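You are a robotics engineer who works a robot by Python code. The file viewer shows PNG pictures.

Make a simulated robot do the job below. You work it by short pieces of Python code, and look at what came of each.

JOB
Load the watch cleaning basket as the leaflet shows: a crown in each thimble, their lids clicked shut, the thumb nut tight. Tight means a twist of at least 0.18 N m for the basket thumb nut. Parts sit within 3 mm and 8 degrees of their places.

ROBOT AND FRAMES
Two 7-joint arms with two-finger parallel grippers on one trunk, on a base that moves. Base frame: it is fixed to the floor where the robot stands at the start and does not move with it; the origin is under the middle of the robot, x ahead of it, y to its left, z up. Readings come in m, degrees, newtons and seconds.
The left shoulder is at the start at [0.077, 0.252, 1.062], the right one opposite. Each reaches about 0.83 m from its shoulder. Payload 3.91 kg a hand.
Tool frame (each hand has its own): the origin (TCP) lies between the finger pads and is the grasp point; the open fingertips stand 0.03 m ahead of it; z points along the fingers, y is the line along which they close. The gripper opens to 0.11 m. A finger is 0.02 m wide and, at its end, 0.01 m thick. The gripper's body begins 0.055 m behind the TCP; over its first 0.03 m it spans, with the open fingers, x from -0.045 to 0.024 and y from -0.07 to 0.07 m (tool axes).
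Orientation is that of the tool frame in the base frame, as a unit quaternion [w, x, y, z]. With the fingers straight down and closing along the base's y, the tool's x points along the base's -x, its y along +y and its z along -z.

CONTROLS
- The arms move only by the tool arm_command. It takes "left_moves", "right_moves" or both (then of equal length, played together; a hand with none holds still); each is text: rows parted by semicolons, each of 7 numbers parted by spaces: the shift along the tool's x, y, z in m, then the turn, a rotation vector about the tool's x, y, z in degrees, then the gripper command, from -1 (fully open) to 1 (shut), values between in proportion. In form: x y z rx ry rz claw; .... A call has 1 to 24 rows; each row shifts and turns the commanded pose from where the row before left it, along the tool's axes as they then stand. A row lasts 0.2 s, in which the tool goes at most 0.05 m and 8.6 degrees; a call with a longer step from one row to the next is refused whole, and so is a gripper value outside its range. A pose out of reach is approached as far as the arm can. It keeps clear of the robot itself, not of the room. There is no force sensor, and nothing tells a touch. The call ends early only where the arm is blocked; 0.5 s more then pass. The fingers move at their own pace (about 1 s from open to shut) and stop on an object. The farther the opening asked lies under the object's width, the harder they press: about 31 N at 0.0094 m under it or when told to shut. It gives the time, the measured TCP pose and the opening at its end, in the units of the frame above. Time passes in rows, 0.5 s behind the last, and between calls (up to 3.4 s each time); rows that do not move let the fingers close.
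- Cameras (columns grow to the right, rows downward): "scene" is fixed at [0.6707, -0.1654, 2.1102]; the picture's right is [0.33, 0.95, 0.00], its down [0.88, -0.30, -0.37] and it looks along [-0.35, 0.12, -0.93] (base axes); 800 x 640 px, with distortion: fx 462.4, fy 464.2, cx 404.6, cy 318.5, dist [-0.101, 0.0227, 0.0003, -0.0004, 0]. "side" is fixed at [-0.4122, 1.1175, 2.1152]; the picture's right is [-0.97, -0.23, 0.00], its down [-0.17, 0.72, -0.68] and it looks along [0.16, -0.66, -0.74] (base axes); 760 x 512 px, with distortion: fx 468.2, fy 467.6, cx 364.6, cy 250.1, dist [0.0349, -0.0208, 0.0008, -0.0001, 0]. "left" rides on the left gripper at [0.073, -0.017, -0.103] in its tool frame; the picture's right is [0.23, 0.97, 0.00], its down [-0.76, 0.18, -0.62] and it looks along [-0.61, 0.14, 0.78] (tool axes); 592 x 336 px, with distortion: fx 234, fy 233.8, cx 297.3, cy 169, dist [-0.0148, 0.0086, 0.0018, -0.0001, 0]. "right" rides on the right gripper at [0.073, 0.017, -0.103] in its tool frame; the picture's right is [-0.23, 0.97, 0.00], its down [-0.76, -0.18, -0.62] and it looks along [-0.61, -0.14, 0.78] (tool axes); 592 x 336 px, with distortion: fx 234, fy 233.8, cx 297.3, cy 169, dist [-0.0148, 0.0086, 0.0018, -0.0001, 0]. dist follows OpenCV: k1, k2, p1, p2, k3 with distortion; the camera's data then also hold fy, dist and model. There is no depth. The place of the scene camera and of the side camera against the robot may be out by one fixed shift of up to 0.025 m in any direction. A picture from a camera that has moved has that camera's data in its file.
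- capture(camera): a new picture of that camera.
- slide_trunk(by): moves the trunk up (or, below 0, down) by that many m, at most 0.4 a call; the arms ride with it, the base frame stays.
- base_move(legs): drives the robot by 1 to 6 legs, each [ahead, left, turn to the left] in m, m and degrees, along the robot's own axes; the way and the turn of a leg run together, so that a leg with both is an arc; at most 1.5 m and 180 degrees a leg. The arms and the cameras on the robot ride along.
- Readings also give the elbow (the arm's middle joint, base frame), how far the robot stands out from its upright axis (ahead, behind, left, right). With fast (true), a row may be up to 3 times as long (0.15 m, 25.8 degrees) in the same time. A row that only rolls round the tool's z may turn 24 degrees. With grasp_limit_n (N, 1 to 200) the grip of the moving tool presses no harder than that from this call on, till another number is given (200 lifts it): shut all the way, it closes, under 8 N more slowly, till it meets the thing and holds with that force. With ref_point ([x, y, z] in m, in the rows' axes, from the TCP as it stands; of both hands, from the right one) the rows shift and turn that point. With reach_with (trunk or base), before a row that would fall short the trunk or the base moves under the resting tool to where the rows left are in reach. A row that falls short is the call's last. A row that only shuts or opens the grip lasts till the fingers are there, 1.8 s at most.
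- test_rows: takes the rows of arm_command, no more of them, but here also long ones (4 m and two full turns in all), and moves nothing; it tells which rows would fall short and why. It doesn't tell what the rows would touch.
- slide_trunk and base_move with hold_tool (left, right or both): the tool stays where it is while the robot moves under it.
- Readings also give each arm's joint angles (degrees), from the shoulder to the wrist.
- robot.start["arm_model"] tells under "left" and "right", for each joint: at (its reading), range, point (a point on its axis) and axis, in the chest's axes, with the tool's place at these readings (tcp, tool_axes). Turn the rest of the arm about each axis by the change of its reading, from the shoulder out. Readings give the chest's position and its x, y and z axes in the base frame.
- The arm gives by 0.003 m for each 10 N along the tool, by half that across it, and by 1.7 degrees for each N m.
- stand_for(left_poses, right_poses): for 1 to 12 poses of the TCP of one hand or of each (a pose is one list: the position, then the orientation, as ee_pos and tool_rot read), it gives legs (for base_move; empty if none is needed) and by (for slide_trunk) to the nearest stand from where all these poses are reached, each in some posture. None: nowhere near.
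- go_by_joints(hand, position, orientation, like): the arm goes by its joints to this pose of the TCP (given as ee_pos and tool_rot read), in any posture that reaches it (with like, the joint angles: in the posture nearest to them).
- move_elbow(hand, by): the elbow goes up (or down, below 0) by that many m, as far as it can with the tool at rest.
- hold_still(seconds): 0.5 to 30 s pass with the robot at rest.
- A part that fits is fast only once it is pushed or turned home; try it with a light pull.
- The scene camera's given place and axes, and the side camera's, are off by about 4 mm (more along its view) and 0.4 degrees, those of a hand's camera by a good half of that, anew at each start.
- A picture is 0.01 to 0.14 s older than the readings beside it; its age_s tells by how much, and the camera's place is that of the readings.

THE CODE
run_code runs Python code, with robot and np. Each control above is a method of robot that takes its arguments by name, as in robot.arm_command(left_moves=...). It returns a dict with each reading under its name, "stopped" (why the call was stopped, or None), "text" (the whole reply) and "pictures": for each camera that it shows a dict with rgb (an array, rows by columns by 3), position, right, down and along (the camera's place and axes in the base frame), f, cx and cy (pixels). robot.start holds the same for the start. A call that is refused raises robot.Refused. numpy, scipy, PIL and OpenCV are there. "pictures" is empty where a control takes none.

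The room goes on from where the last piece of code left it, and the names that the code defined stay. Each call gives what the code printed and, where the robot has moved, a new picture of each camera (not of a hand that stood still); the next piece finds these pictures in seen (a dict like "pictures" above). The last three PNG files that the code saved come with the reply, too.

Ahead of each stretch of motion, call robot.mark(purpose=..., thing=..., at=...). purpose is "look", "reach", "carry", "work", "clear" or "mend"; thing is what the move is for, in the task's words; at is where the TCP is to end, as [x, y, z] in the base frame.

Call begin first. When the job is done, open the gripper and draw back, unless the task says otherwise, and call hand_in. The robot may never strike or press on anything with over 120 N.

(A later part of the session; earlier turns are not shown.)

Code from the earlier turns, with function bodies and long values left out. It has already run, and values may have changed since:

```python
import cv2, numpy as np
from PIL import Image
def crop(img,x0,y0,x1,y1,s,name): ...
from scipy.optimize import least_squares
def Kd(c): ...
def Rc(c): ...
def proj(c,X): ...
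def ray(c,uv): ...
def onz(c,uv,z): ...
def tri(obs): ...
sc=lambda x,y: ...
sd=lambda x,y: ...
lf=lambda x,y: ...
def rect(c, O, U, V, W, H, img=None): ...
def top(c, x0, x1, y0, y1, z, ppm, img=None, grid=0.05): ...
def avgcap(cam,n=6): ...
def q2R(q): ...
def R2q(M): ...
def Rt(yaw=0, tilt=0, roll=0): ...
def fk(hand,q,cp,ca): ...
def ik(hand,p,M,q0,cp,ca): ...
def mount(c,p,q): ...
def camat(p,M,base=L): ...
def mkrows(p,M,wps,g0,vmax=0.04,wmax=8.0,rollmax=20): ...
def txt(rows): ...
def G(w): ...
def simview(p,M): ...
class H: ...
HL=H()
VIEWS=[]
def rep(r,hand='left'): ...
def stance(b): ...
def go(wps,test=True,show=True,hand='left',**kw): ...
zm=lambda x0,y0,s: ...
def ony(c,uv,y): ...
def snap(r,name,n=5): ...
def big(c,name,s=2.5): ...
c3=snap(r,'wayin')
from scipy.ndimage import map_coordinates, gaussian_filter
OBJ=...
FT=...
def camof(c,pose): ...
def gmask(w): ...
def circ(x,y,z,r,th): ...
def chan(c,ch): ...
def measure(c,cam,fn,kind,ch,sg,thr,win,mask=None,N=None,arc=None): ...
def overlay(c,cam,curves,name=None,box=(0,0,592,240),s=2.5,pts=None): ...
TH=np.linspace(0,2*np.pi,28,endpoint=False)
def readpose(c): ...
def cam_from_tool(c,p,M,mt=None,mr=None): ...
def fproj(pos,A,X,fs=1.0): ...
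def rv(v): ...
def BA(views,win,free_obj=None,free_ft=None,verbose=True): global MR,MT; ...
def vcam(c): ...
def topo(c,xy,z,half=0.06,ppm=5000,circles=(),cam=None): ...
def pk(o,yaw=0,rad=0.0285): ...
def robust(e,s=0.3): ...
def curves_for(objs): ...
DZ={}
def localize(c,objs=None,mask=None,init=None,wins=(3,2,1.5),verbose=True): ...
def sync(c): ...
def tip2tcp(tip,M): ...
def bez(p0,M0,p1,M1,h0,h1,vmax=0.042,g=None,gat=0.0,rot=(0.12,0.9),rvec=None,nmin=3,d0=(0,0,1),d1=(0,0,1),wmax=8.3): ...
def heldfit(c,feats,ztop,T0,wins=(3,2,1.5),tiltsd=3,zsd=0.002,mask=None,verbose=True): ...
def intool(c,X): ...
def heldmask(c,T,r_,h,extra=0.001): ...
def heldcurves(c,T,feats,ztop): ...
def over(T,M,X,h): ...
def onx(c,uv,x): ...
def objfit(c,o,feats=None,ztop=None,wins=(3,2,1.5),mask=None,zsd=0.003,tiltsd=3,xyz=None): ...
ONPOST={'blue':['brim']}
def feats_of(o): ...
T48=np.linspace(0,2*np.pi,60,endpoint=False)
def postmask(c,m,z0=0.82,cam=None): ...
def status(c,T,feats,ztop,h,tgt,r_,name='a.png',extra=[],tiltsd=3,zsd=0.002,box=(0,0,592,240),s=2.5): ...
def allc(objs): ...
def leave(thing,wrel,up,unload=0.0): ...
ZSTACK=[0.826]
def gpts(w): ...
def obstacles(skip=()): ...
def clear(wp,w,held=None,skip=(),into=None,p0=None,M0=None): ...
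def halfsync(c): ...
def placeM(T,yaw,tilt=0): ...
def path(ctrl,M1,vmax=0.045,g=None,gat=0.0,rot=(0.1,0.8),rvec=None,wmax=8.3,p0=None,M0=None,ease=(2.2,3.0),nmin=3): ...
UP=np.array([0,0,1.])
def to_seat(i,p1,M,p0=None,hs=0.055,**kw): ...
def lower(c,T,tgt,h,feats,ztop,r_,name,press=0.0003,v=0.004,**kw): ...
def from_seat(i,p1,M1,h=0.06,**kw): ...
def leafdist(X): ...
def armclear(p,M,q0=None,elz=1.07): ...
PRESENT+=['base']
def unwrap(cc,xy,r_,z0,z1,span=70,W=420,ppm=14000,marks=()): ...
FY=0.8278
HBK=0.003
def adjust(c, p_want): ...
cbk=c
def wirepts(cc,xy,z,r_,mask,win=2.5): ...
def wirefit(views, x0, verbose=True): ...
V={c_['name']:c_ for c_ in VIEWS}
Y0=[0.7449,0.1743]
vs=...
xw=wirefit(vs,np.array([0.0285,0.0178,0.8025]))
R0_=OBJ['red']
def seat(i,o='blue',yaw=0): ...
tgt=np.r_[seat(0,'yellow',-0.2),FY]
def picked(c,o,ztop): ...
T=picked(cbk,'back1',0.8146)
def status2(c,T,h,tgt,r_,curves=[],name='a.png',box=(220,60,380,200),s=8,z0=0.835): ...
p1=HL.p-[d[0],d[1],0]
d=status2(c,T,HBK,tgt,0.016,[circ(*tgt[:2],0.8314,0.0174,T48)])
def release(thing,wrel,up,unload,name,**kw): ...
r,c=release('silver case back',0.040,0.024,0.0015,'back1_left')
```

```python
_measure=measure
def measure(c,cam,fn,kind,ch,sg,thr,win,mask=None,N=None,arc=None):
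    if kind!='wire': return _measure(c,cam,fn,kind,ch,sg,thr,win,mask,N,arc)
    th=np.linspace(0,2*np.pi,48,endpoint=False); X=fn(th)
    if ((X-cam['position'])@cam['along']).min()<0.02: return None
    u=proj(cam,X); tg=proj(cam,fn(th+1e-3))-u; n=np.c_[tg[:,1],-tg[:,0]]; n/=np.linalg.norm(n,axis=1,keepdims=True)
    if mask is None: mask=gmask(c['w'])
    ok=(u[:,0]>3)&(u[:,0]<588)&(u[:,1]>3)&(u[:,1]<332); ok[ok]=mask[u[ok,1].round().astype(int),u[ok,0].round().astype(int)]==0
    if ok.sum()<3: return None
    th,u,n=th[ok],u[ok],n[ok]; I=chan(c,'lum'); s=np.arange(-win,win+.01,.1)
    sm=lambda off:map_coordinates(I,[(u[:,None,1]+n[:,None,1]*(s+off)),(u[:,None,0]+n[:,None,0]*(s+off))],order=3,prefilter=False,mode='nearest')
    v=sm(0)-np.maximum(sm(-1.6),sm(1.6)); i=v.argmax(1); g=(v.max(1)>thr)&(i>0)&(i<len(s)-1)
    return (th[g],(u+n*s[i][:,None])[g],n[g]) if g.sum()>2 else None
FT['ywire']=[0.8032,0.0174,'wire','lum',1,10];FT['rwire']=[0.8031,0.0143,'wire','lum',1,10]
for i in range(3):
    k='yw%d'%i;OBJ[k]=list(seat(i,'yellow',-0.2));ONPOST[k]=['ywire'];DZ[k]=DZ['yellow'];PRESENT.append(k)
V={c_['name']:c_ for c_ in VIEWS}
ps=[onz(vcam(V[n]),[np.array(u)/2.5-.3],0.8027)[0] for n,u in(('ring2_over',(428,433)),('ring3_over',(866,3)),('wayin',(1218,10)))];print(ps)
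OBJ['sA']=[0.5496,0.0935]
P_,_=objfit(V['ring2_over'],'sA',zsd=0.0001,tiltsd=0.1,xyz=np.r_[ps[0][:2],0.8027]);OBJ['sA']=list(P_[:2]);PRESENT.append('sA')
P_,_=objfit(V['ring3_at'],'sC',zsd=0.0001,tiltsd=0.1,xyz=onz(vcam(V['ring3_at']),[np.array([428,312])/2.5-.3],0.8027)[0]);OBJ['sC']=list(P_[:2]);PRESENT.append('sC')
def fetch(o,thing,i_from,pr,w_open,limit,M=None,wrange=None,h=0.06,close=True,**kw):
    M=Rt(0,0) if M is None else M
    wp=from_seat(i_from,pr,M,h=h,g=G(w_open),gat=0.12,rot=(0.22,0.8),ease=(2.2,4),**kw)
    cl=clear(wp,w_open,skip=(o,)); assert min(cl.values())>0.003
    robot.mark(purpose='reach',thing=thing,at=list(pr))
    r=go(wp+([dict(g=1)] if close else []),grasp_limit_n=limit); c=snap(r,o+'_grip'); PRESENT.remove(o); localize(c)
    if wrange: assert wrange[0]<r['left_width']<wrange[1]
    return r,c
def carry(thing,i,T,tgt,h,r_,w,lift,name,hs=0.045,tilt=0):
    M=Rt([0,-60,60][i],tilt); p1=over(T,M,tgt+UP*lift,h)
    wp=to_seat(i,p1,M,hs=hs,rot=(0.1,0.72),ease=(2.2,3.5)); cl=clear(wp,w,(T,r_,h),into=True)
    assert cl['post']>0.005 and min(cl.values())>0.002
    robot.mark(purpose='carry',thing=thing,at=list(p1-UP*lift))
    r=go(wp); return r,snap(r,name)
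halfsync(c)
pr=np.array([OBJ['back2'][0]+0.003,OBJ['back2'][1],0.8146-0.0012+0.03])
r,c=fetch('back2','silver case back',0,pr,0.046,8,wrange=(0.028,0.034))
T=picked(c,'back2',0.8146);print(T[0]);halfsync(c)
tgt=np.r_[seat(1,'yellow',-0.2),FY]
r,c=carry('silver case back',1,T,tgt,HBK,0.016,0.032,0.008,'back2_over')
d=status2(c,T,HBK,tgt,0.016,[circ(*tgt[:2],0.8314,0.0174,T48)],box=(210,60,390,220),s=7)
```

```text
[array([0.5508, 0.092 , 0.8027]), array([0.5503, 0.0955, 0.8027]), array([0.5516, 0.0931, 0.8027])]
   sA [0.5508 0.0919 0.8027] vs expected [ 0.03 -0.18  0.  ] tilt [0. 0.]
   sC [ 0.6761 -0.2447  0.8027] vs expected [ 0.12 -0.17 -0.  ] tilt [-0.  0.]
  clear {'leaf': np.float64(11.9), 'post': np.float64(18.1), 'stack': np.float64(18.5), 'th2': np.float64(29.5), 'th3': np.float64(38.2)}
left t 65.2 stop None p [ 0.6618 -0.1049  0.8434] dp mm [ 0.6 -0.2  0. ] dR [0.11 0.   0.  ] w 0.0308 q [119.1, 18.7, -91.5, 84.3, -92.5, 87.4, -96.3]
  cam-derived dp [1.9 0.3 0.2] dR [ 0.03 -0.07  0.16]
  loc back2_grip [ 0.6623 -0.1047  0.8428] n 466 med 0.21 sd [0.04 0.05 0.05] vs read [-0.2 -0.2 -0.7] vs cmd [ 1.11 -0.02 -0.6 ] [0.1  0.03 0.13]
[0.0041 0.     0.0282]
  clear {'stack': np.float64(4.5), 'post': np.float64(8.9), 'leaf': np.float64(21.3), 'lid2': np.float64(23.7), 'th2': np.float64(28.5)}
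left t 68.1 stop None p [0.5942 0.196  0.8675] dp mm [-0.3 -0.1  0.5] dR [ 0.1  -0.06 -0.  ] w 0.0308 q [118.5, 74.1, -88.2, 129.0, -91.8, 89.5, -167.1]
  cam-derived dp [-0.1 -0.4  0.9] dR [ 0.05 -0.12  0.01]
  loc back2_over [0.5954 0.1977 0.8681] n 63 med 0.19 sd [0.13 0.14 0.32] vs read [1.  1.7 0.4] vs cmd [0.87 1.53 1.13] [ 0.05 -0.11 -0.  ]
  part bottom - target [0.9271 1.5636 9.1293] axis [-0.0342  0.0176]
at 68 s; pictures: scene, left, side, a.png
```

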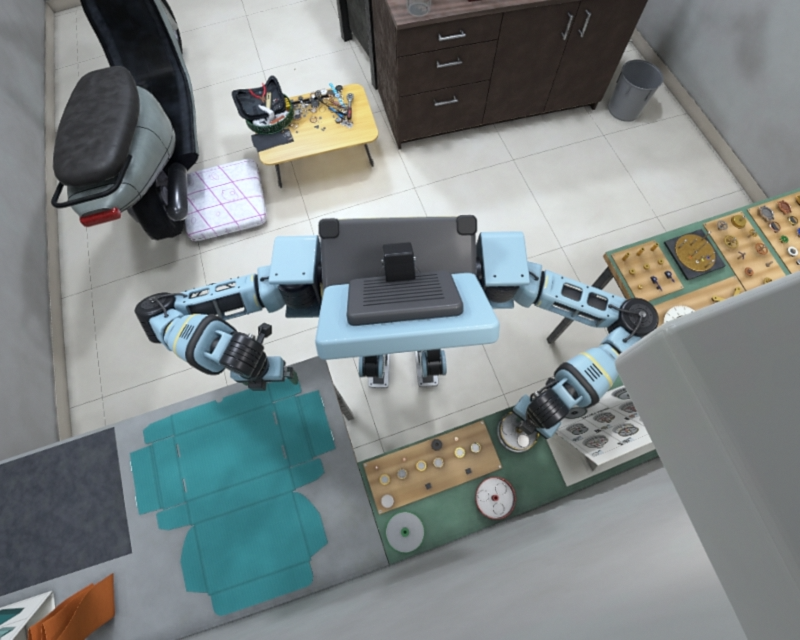

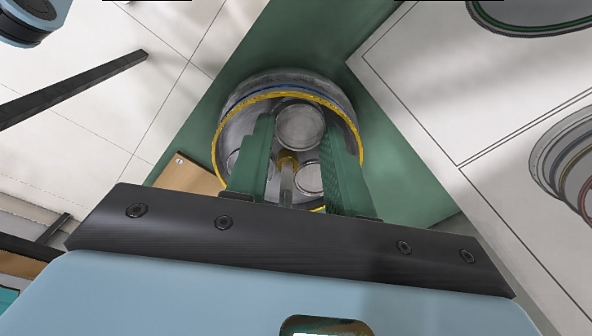

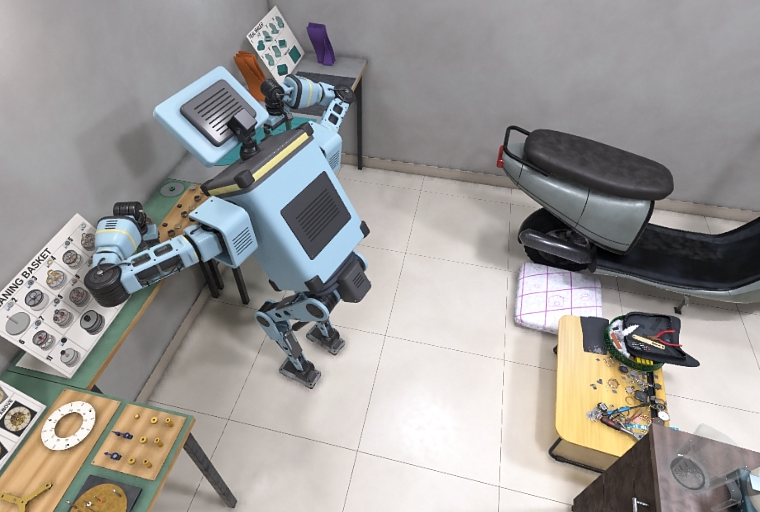

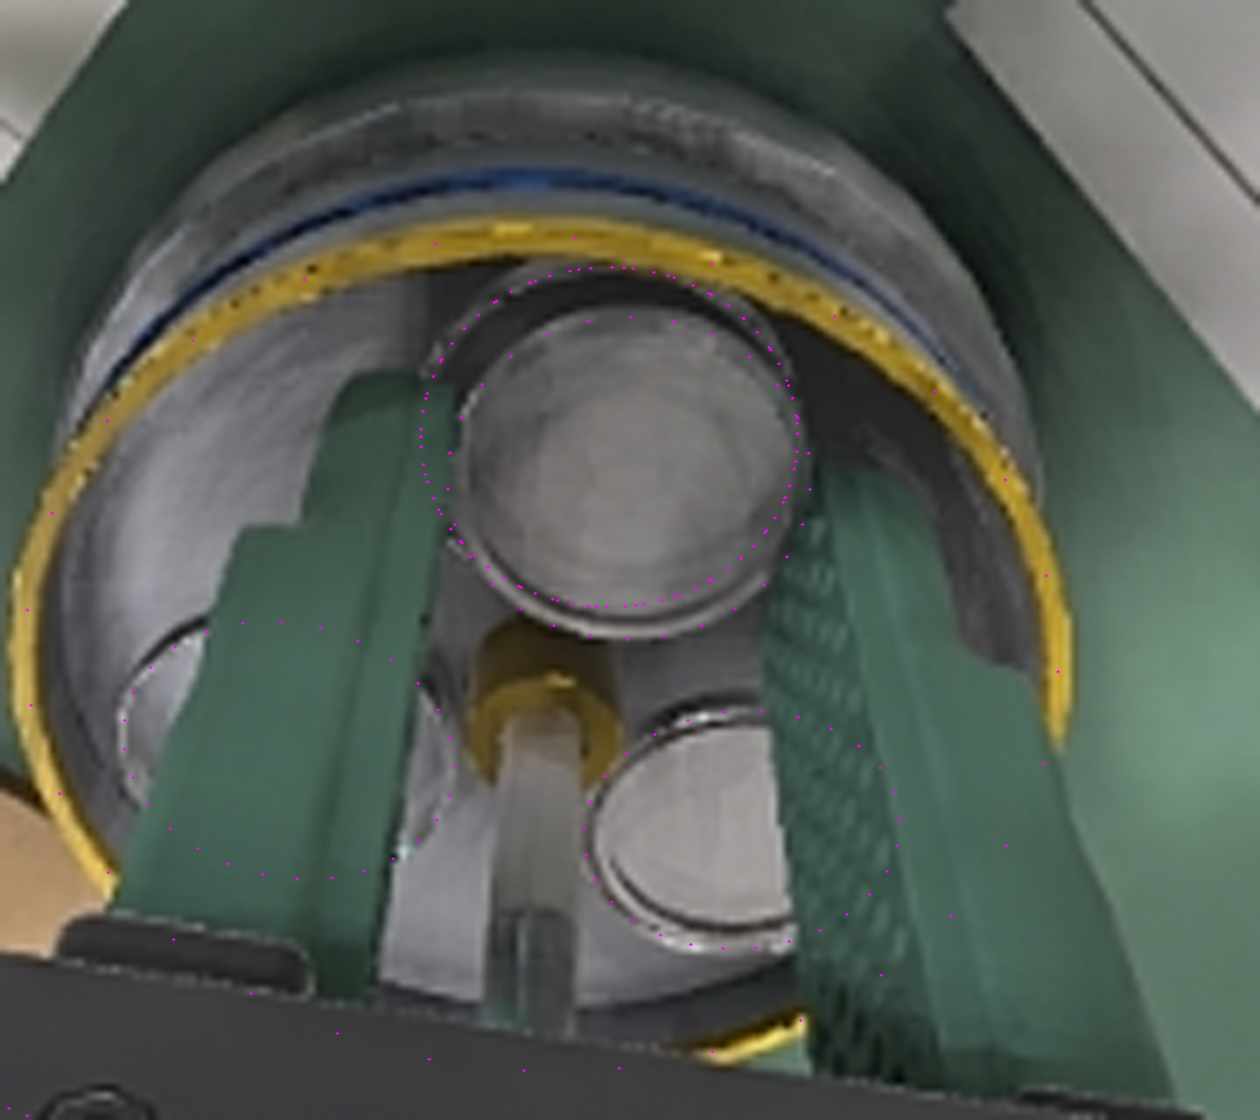

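```python
def setdown(c,T,h,tgt,r_,d,ztcp,name,curves,tol=0.0005,**kw):
    p1=HL.p-[d[0],d[1],0]; p1[2]+=ztcp-c['tp'][2]
    r=go([dict(p=np.r_[p1[:2],HL.p[2]-0.15*(HL.p[2]-p1[2])]),dict(p=p1,n=2,v=0.005)]); c=snap(r,name)
    d=status2(c,T,h,tgt,r_,curves,**kw); return r,c,d
r,c,d=setdown(c,T,HBK,tgt,0.016,d,0.8640,'back2_down',[circ(*tgt[:2],0.8314,0.0174,T48)],box=(210,60,390,220),s=7)
assert np.hypot(*d[:2])<0.00055
r,c=release('silver case back',0.040,0.024,max(0,0.8637-0.8640),'back2_left')
OBJ['back2']=list(tgt[:2]);DZ['back2']=FY+0.003-0.8146
objfit(c,'back2',mask=c['_pm'],zsd=0.001)
overlay(c,vcam(c),allc(['back2','yellow']),'b.png',box=(210,40,380,190),s=7)
```

```text
left t 69.0 stop None p [0.5925 0.1951 0.8629] dp mm [-1.1  0.5  0. ] dR [ 0.1  -0.06 -0.  ] w 0.0308 q [118.0, 73.9, -88.4, 129.3, -92.4, 89.0, -166.6]
  cam-derived dp [-1.  2.  2.] dR [ 0.09 -0.19  0.03]
  loc back2_down [0.5935 0.1962 0.8644] n 55 med 0.19 sd [0.13 0.14 0.32] vs read [0.8 0.3 0.5] vs cmd [-0.09  1.61  1.5 ] [ 0.04 -0.1   0.02]
  part bottom - target [-0.9683  0.073   5.3637] axis [-0.0296  0.0293]
Traceback (most recent call last):
  File "code57", line 7, in <module>
    assert np.hypot(*d[:2])<0.00055
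           ^^^^^^^^^^^^^^^^^^^^^^^^
AssertionError
at 69 s; pictures: scene, left, side, a.png
```

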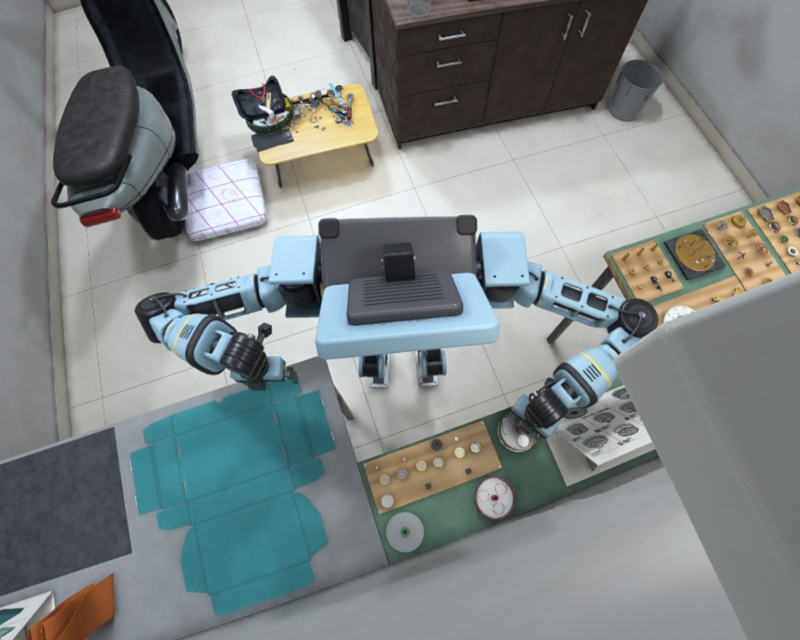

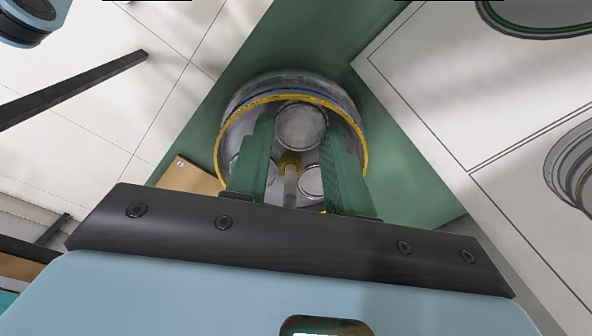

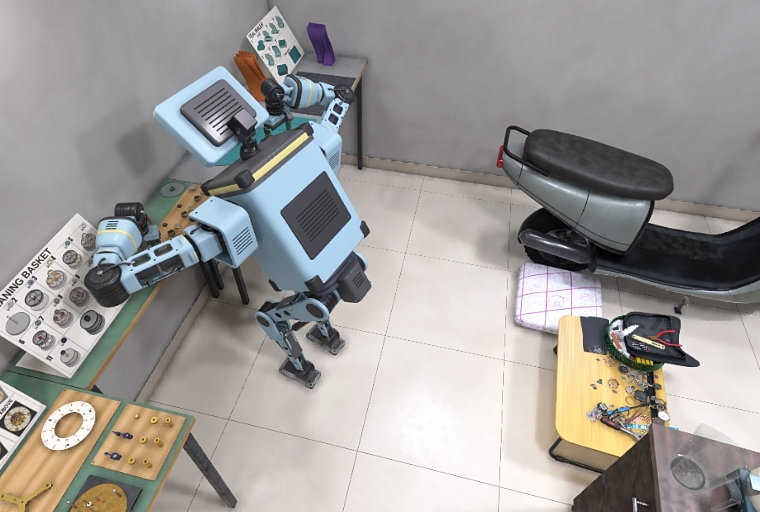

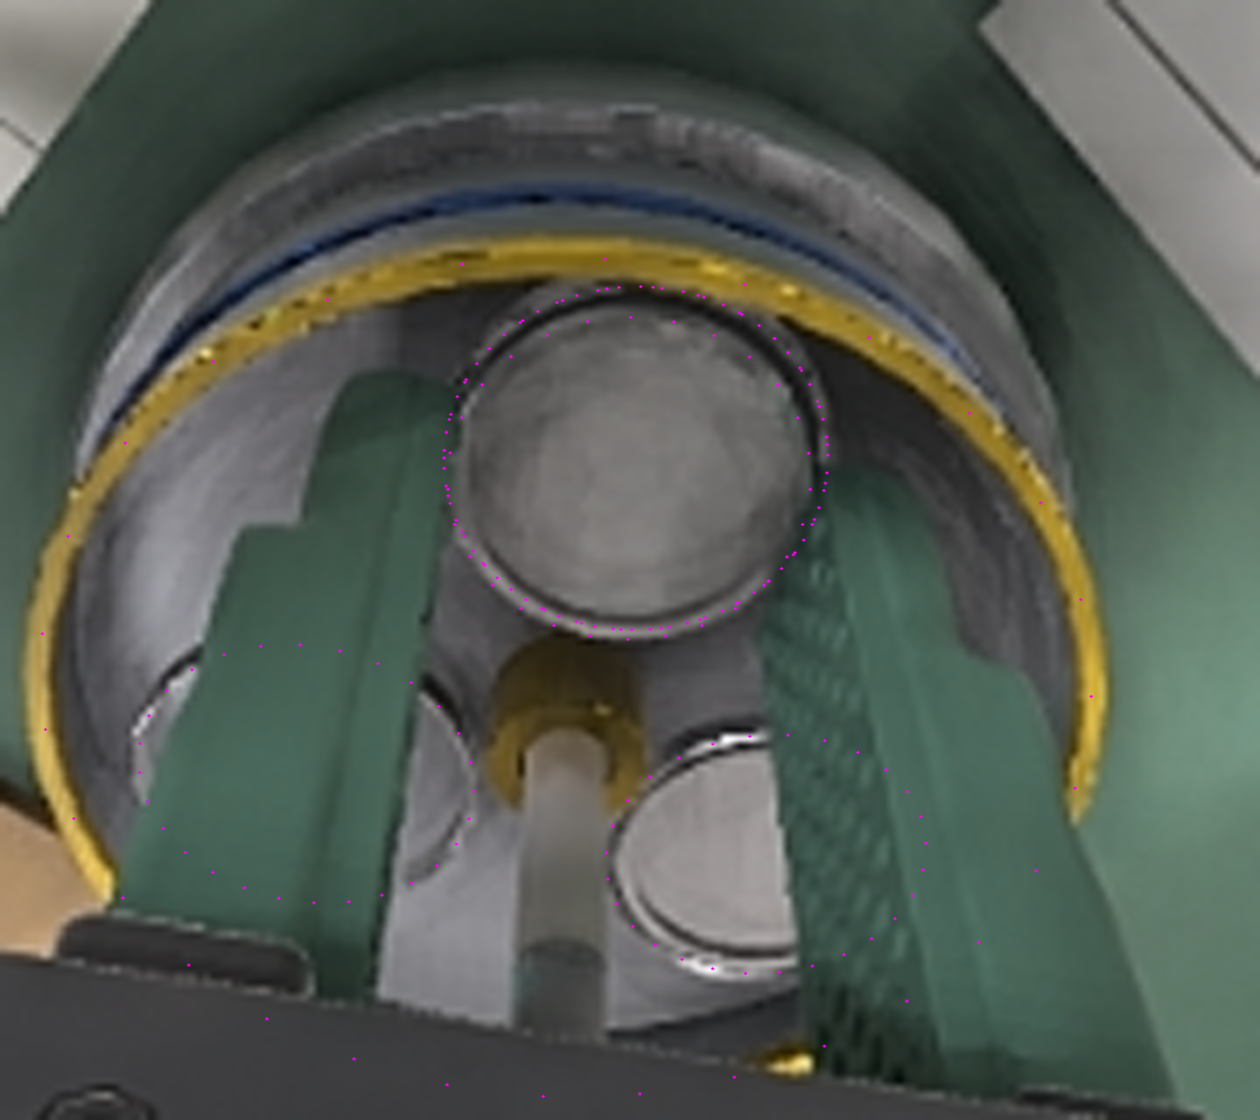

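```python
def nudge(c,T,h,tgt,r_,d,name,curves,gain=0.85,dz=0.0,**kw):
    r=go([dict(p=HL.p-np.r_[gain*d[:2],-dz])]); c=snap(r,name)
    d=status2(c,T,h,tgt,r_,curves,**kw); return r,c,d
r,c,d=nudge(c,T,HBK,tgt,0.016,d,'back2_n',[circ(*tgt[:2],0.8314,0.0174,T48)],dz=0.0003,box=(210,60,390,220),s=7)
assert np.hypot(*d[:2])<0.00055
r,c=release('silver case back',0.040,0.024,0,'back2_left')
OBJ['back2']=list(tgt[:2]);DZ['back2']=FY+0.003-0.8146
objfit(c,'back2',mask=c['_pm'],zsd=0.001)
overlay(c,vcam(c),allc(['back2','yellow']),'b.png',box=(210,40,380,190),s=7)
```

```text
left t 69.4 stop None p [0.593  0.1949 0.8629] dp mm [-1.4  0.4 -0.3] dR [ 0.1  -0.06 -0.  ] w 0.0308 q [118.0, 73.8, -88.4, 129.2, -92.3, 89.0, -166.7]
  cam-derived dp [-1.4  0.8  1.1] dR [ 0.02 -0.07  0.04]
  loc back2_n [0.594  0.196  0.8643] n 57 med 0.18 sd [0.13 0.14 0.31] vs read [0.9 0.8 0.7] vs cmd [-0.44  1.43  1.11] [ 0.02 -0.06  0.02]
  part bottom - target [-0.5073 -0.1834  5.2786] axis [0.0089 0.0562]
  cam-derived dp [-1.6  0.7  1.4] dR [ 0.07 -0.05 -0.05]
  loc back2_left [0.5942 0.1962 0.8883] n 89 med 0.21 sd [0.15 0.14 0.31] vs read [ 1.5  0.9 -0.1] vs cmd [-0.27  1.72  1.15] [ 0.11 -0.04 -0.02]
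   back2 [0.5931 0.1977 0.8306] vs expected [ 0.58 -1.99 -0.12] tilt [-0.6  1.7]
at 71 s; pictures: scene, left, side, a.png, b.png
```

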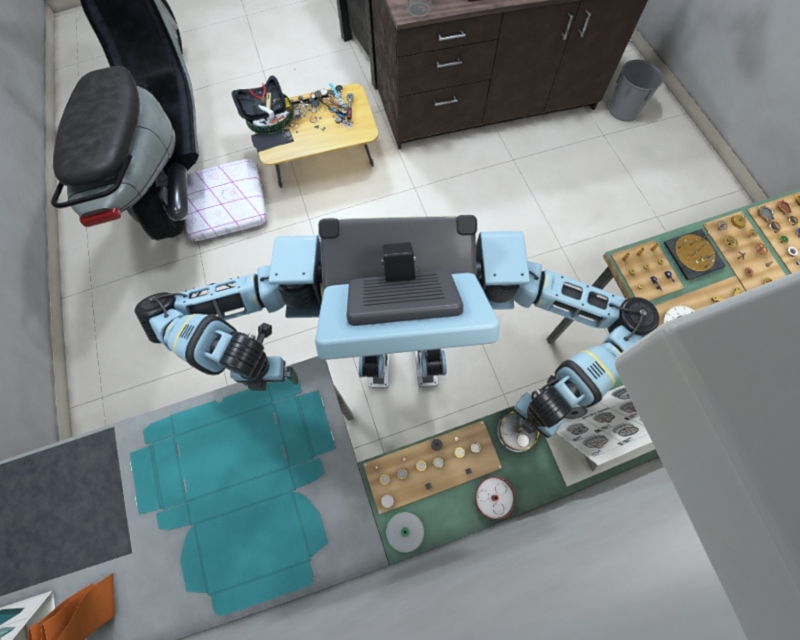

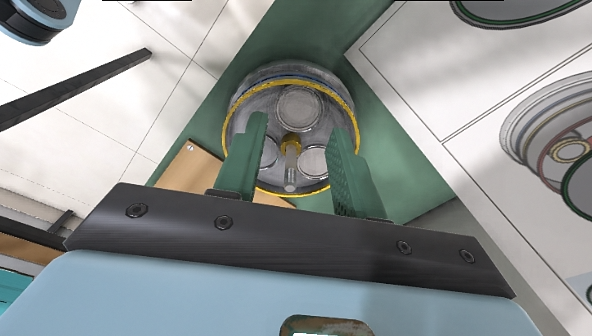

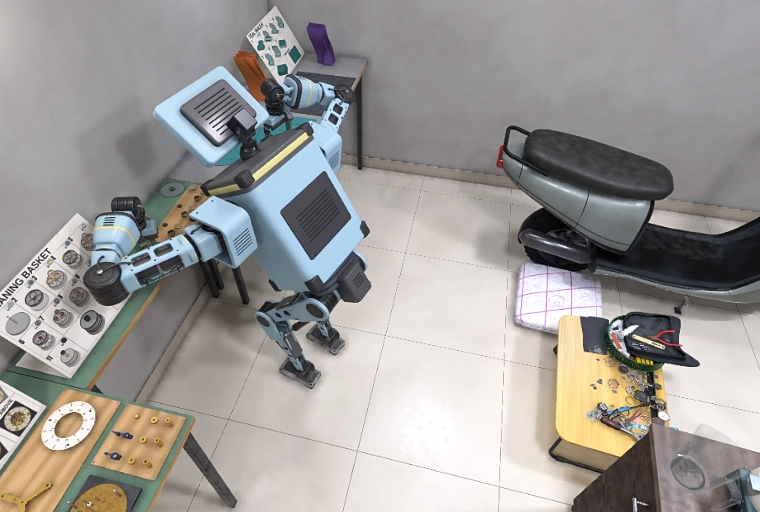

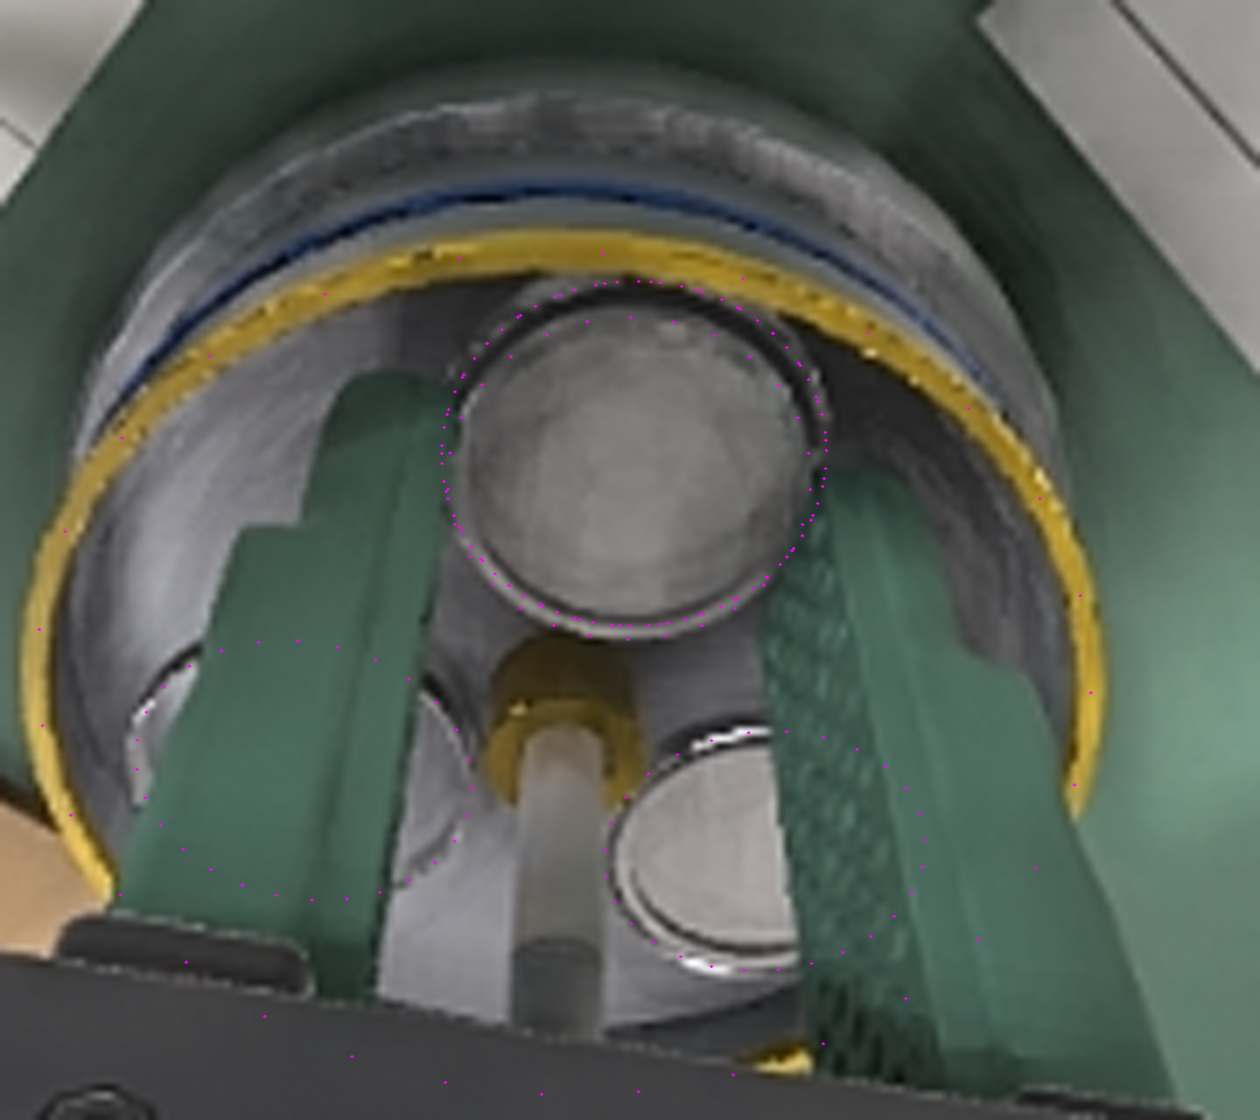

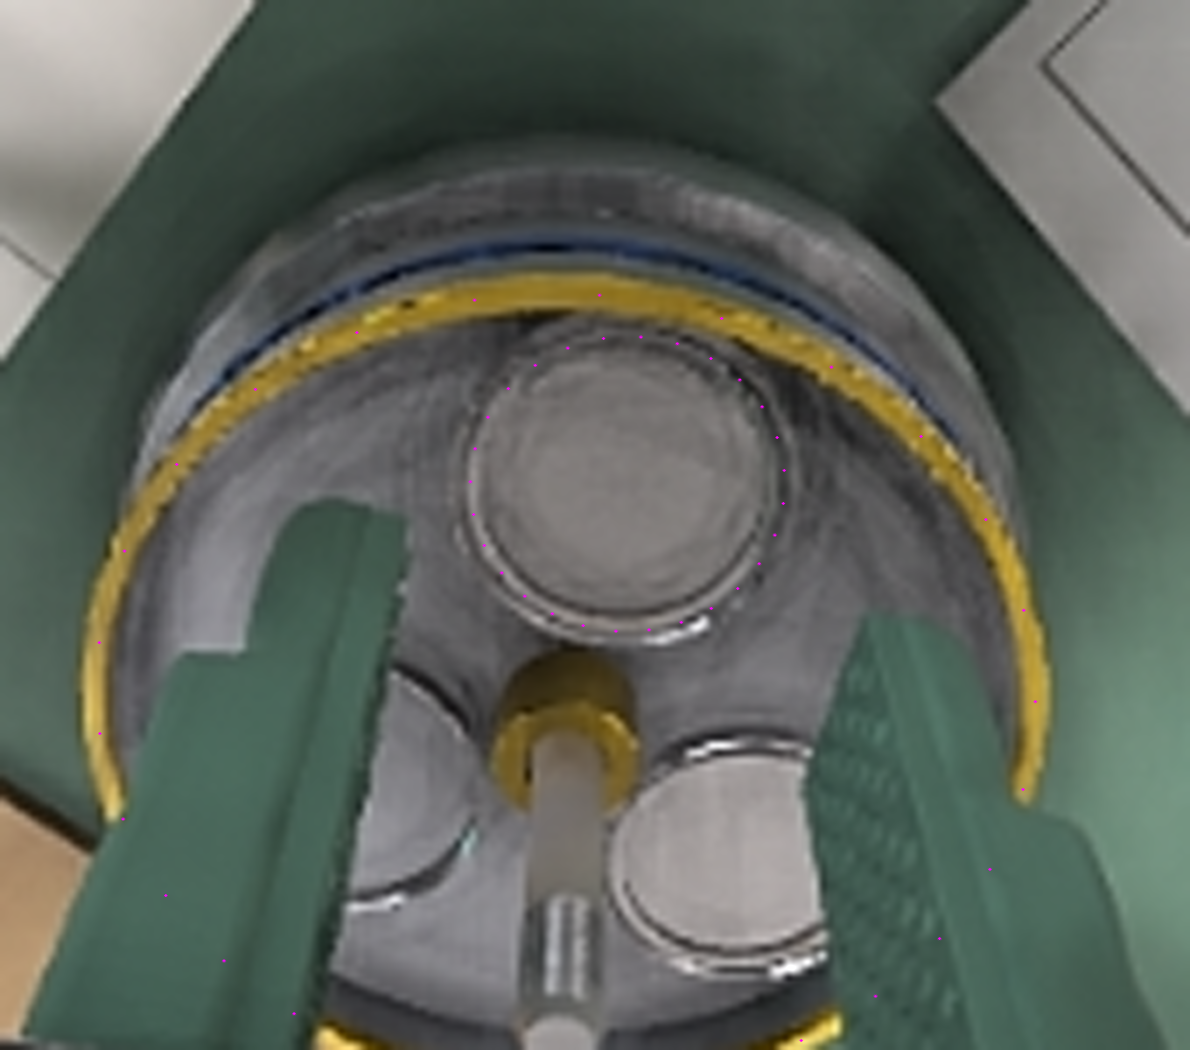

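```python
im=np.clip(overlay(c,vcam(c),[],box=(268,78,332,140),s=14).astype(float)*1.5,0,255).astype(np.uint8);Image.fromarray(im).save('b.png')
halfsync(c)
pr=np.array([OBJ['back3'][0]+0.002,OBJ['back3'][1],0.8146-0.0010+0.03])
r,c=fetch('back3','silver case back',1,pr,0.046,8,wrange=(0.028,0.034))
T=picked(c,'back3',0.8146);print(T[0]);halfsync(c)
tgt=np.r_[seat(2,'yellow',-0.2),FY]
r,c=carry('silver case back',2,T,tgt,HBK,0.016,0.032,0.007,'back3_over')
d=status2(c,T,HBK,tgt,0.016,[circ(*tgt[:2],0.8314,0.0174,T48)],box=(210,60,390,220),s=7)
```

```text
clear {'post': np.float64(14.8), 'stack': np.float64(18.7), 'leaf': np.float64(22.3), 'green': np.float64(23.5), 'lid3': np.float64(33.0)}
left t 75.2 stop None p [ 0.6606 -0.2188  0.8437] dp mm [ 0.4 -0.2  0.1] dR [ 0.11 -0.   -0.11] w 0.0309 q [119.4, -3.2, -91.7, 56.4, -91.4, 87.3, -102.5]
  cam-derived dp [-0.5 -0.4 -0.2] dR [ 0.07 -0.03  0.03]
  loc back3_grip [ 0.661  -0.2185  0.8425] n 311 med 0.20 sd [0.08 0.09 0.2 ] vs read [ 0.8  0.3 -1. ] vs cmd [ 0.72  0.09 -1.07] [ 0.09 -0.11 -0.02]
[0.0028 0.     0.0279]
  clear {'stack': np.float64(4.2), 'post': np.float64(8.9), 'green': np.float64(20.9), 'lid3': np.float64(23.6), 'th3': np.float64(33.4)}
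left t 78.1 stop None p [0.5935 0.1509 0.867 ] dp mm [-0.2 -1.3  1.3] dR [-0.41  0.03  0.16] w 0.0309 q [121.3, 66.0, -91.7, 128.0, -91.6, 88.2, -40.0]
  cam-derived dp [-0.7 -0.2  0.6] dR [-0.15  0.04  0.11]
  loc back3_over [0.5939 0.1512 0.8657] n 84 med 0.19 sd [0.12 0.13 0.29] vs read [ 0.8 -0.1 -0.8] vs cmd [ 0.25 -1.03 -0.05] [-0.23  0.15 -0.12]
  part bottom - target [ 0.1679 -1.1531  6.9605] axis [0.1223 0.3666]
at 78 s; pictures: scene, left, side, b.png, a.png
```

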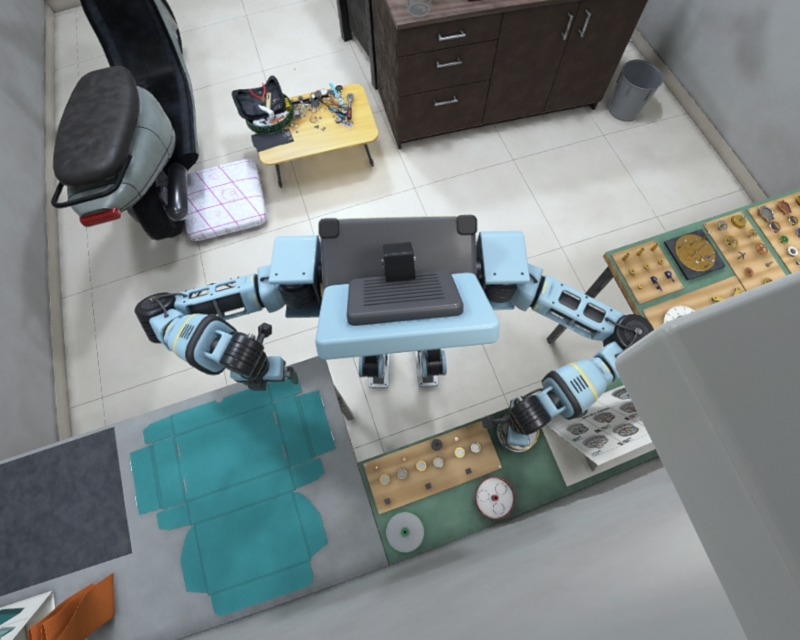

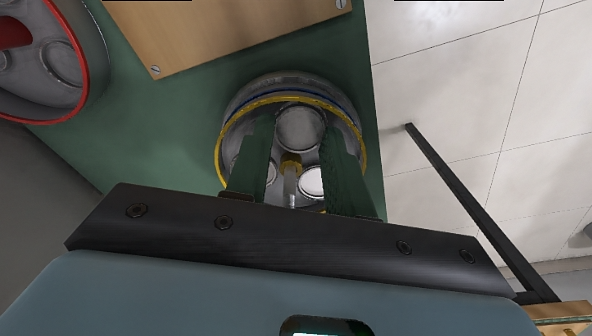

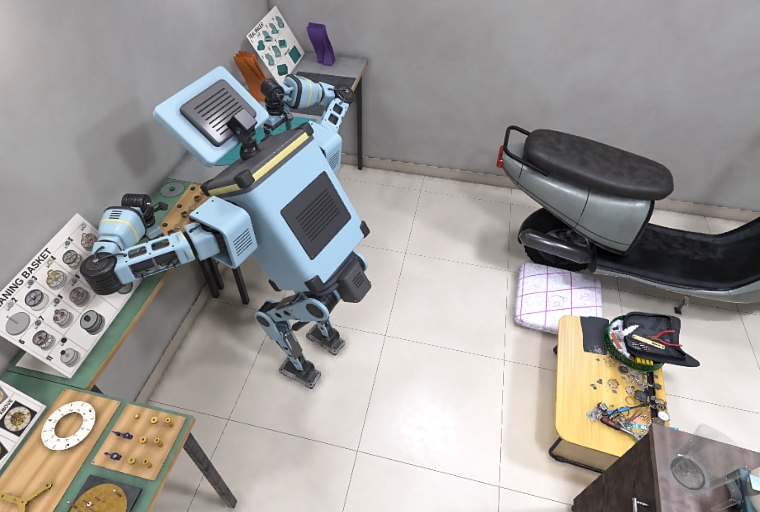

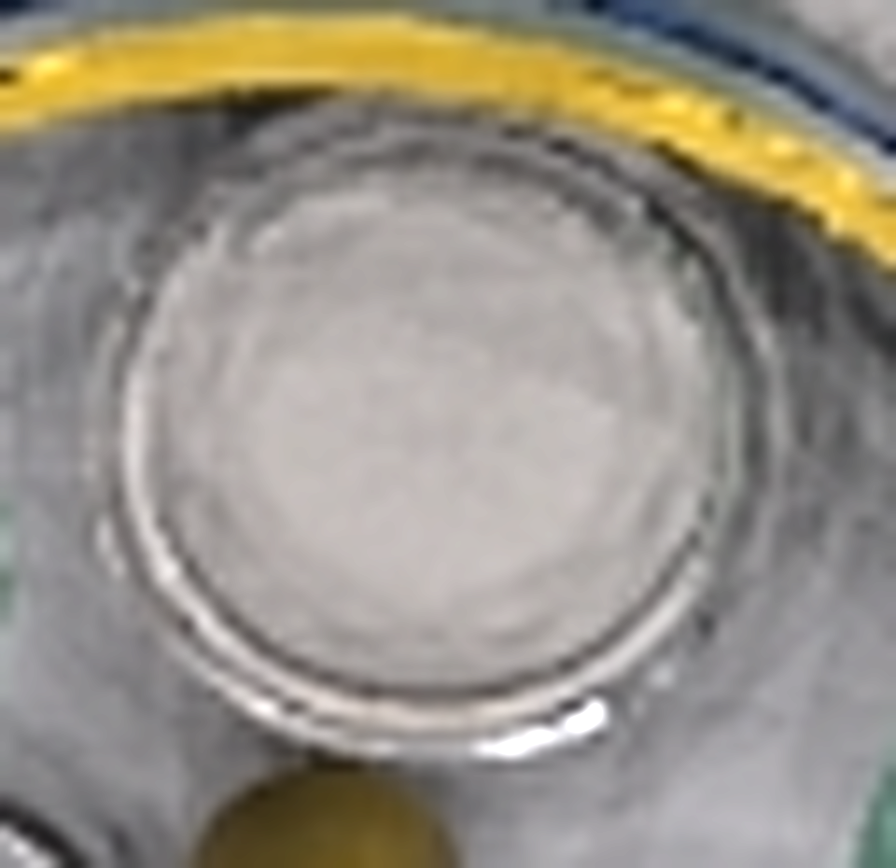

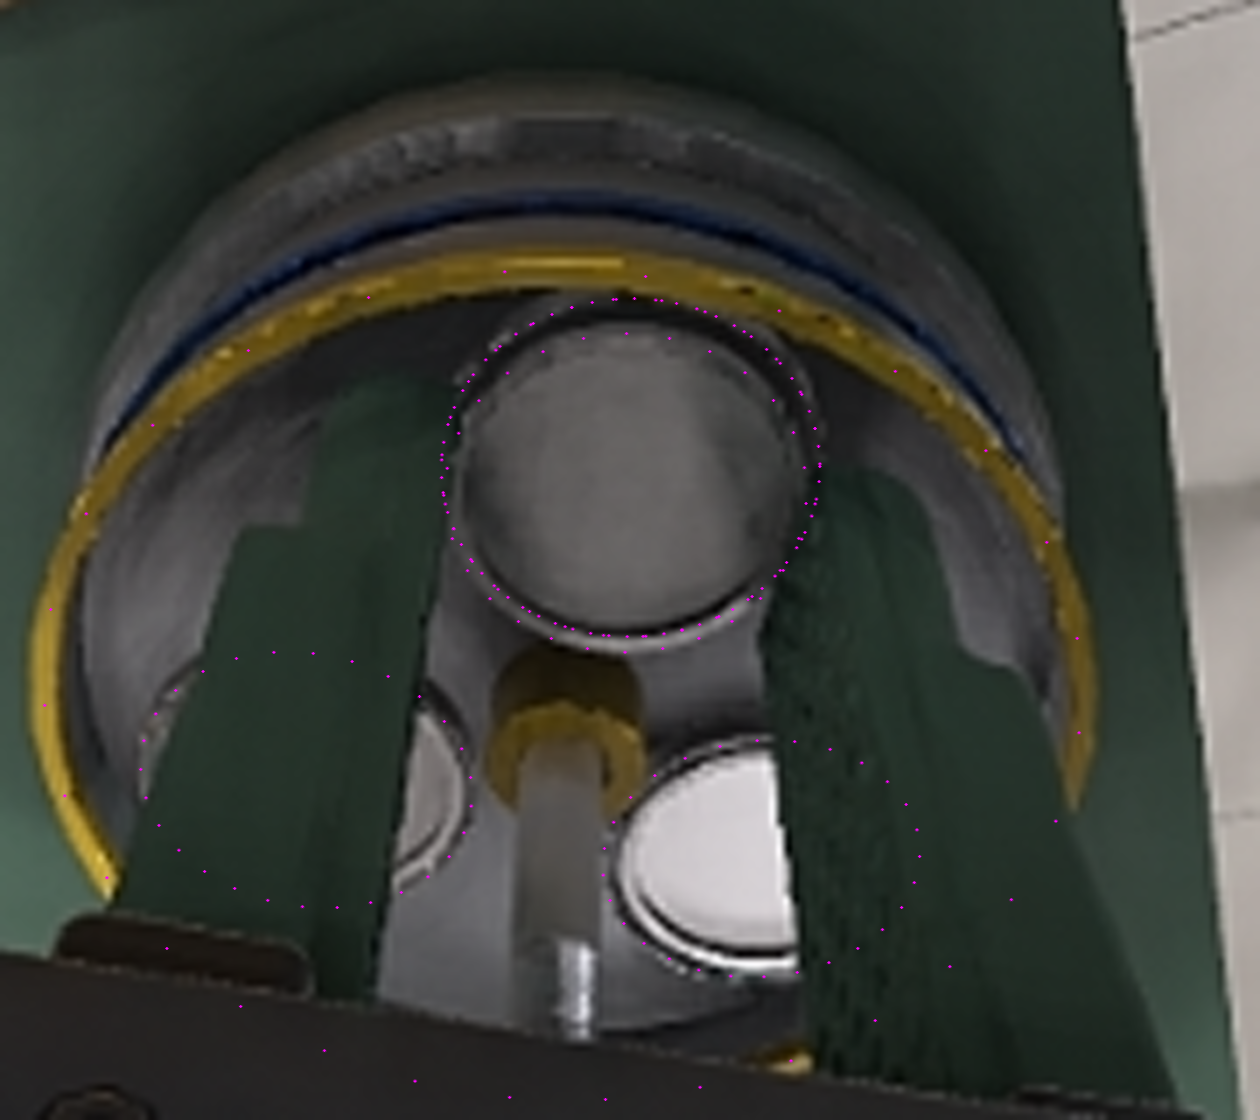

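```python
cv=[circ(*tgt[:2],0.8314,0.0174,T48)];kw=dict(box=(210,60,390,220),s=7)
r,c,d=setdown(c,T,HBK,tgt,0.016,d,0.8640,'back3_down',cv,**kw)
if np.hypot(*d[:2])>0.0006: r,c,d=nudge(c,T,HBK,tgt,0.016,d,'back3_n',cv,gain=1.0,dz=0.0003,**kw)
assert np.hypot(*d[:2])<0.0006
r,c=release('silver case back',0.040,0.024,0,'back3_left')
im=np.clip(overlay(c,vcam(c),[],box=(215,55,375,205),s=7).astype(float)*1.6,0,255).astype(np.uint8);Image.fromarray(im).save('b.png')
```

```text
left t 78.7 stop None p [0.5929 0.1533 0.8639] dp mm [-0.6 -0.1 -0.2] dR [-0.37  0.18  0.16] w 0.0309 q [121.0, 66.2, -91.8, 128.1, -91.8, 88.0, -40.1]
  cam-derived dp [-1.  -0.1  0.4] dR [-0.19 -0.06  0.1 ]
  loc back3_down [0.5938 0.1523 0.8639] n 84 med 0.16 sd [0.13 0.13 0.31] vs read [ 1.2 -0.8 -0.1] vs cmd [ 0.24 -1.12 -0.14] [-0.26  0.13 -0.12]
  part bottom - target [-0.0086 -0.1047  5.2066] axis [0.1119 0.4031]
  cam-derived dp [-0.7 -1.  -0.1] dR [-0.17 -0.1   0.14]
  loc back3_left [0.5936 0.1525 0.8881] n 164 med 0.12 sd [0.13 0.14 0.2 ] vs read [0.7 0.6 0. ] vs cmd [ 0.04 -0.88  0.05] [-0.31  0.07 -0.03]
at 80 s; pictures: scene, left, side, a.png, b.png
```

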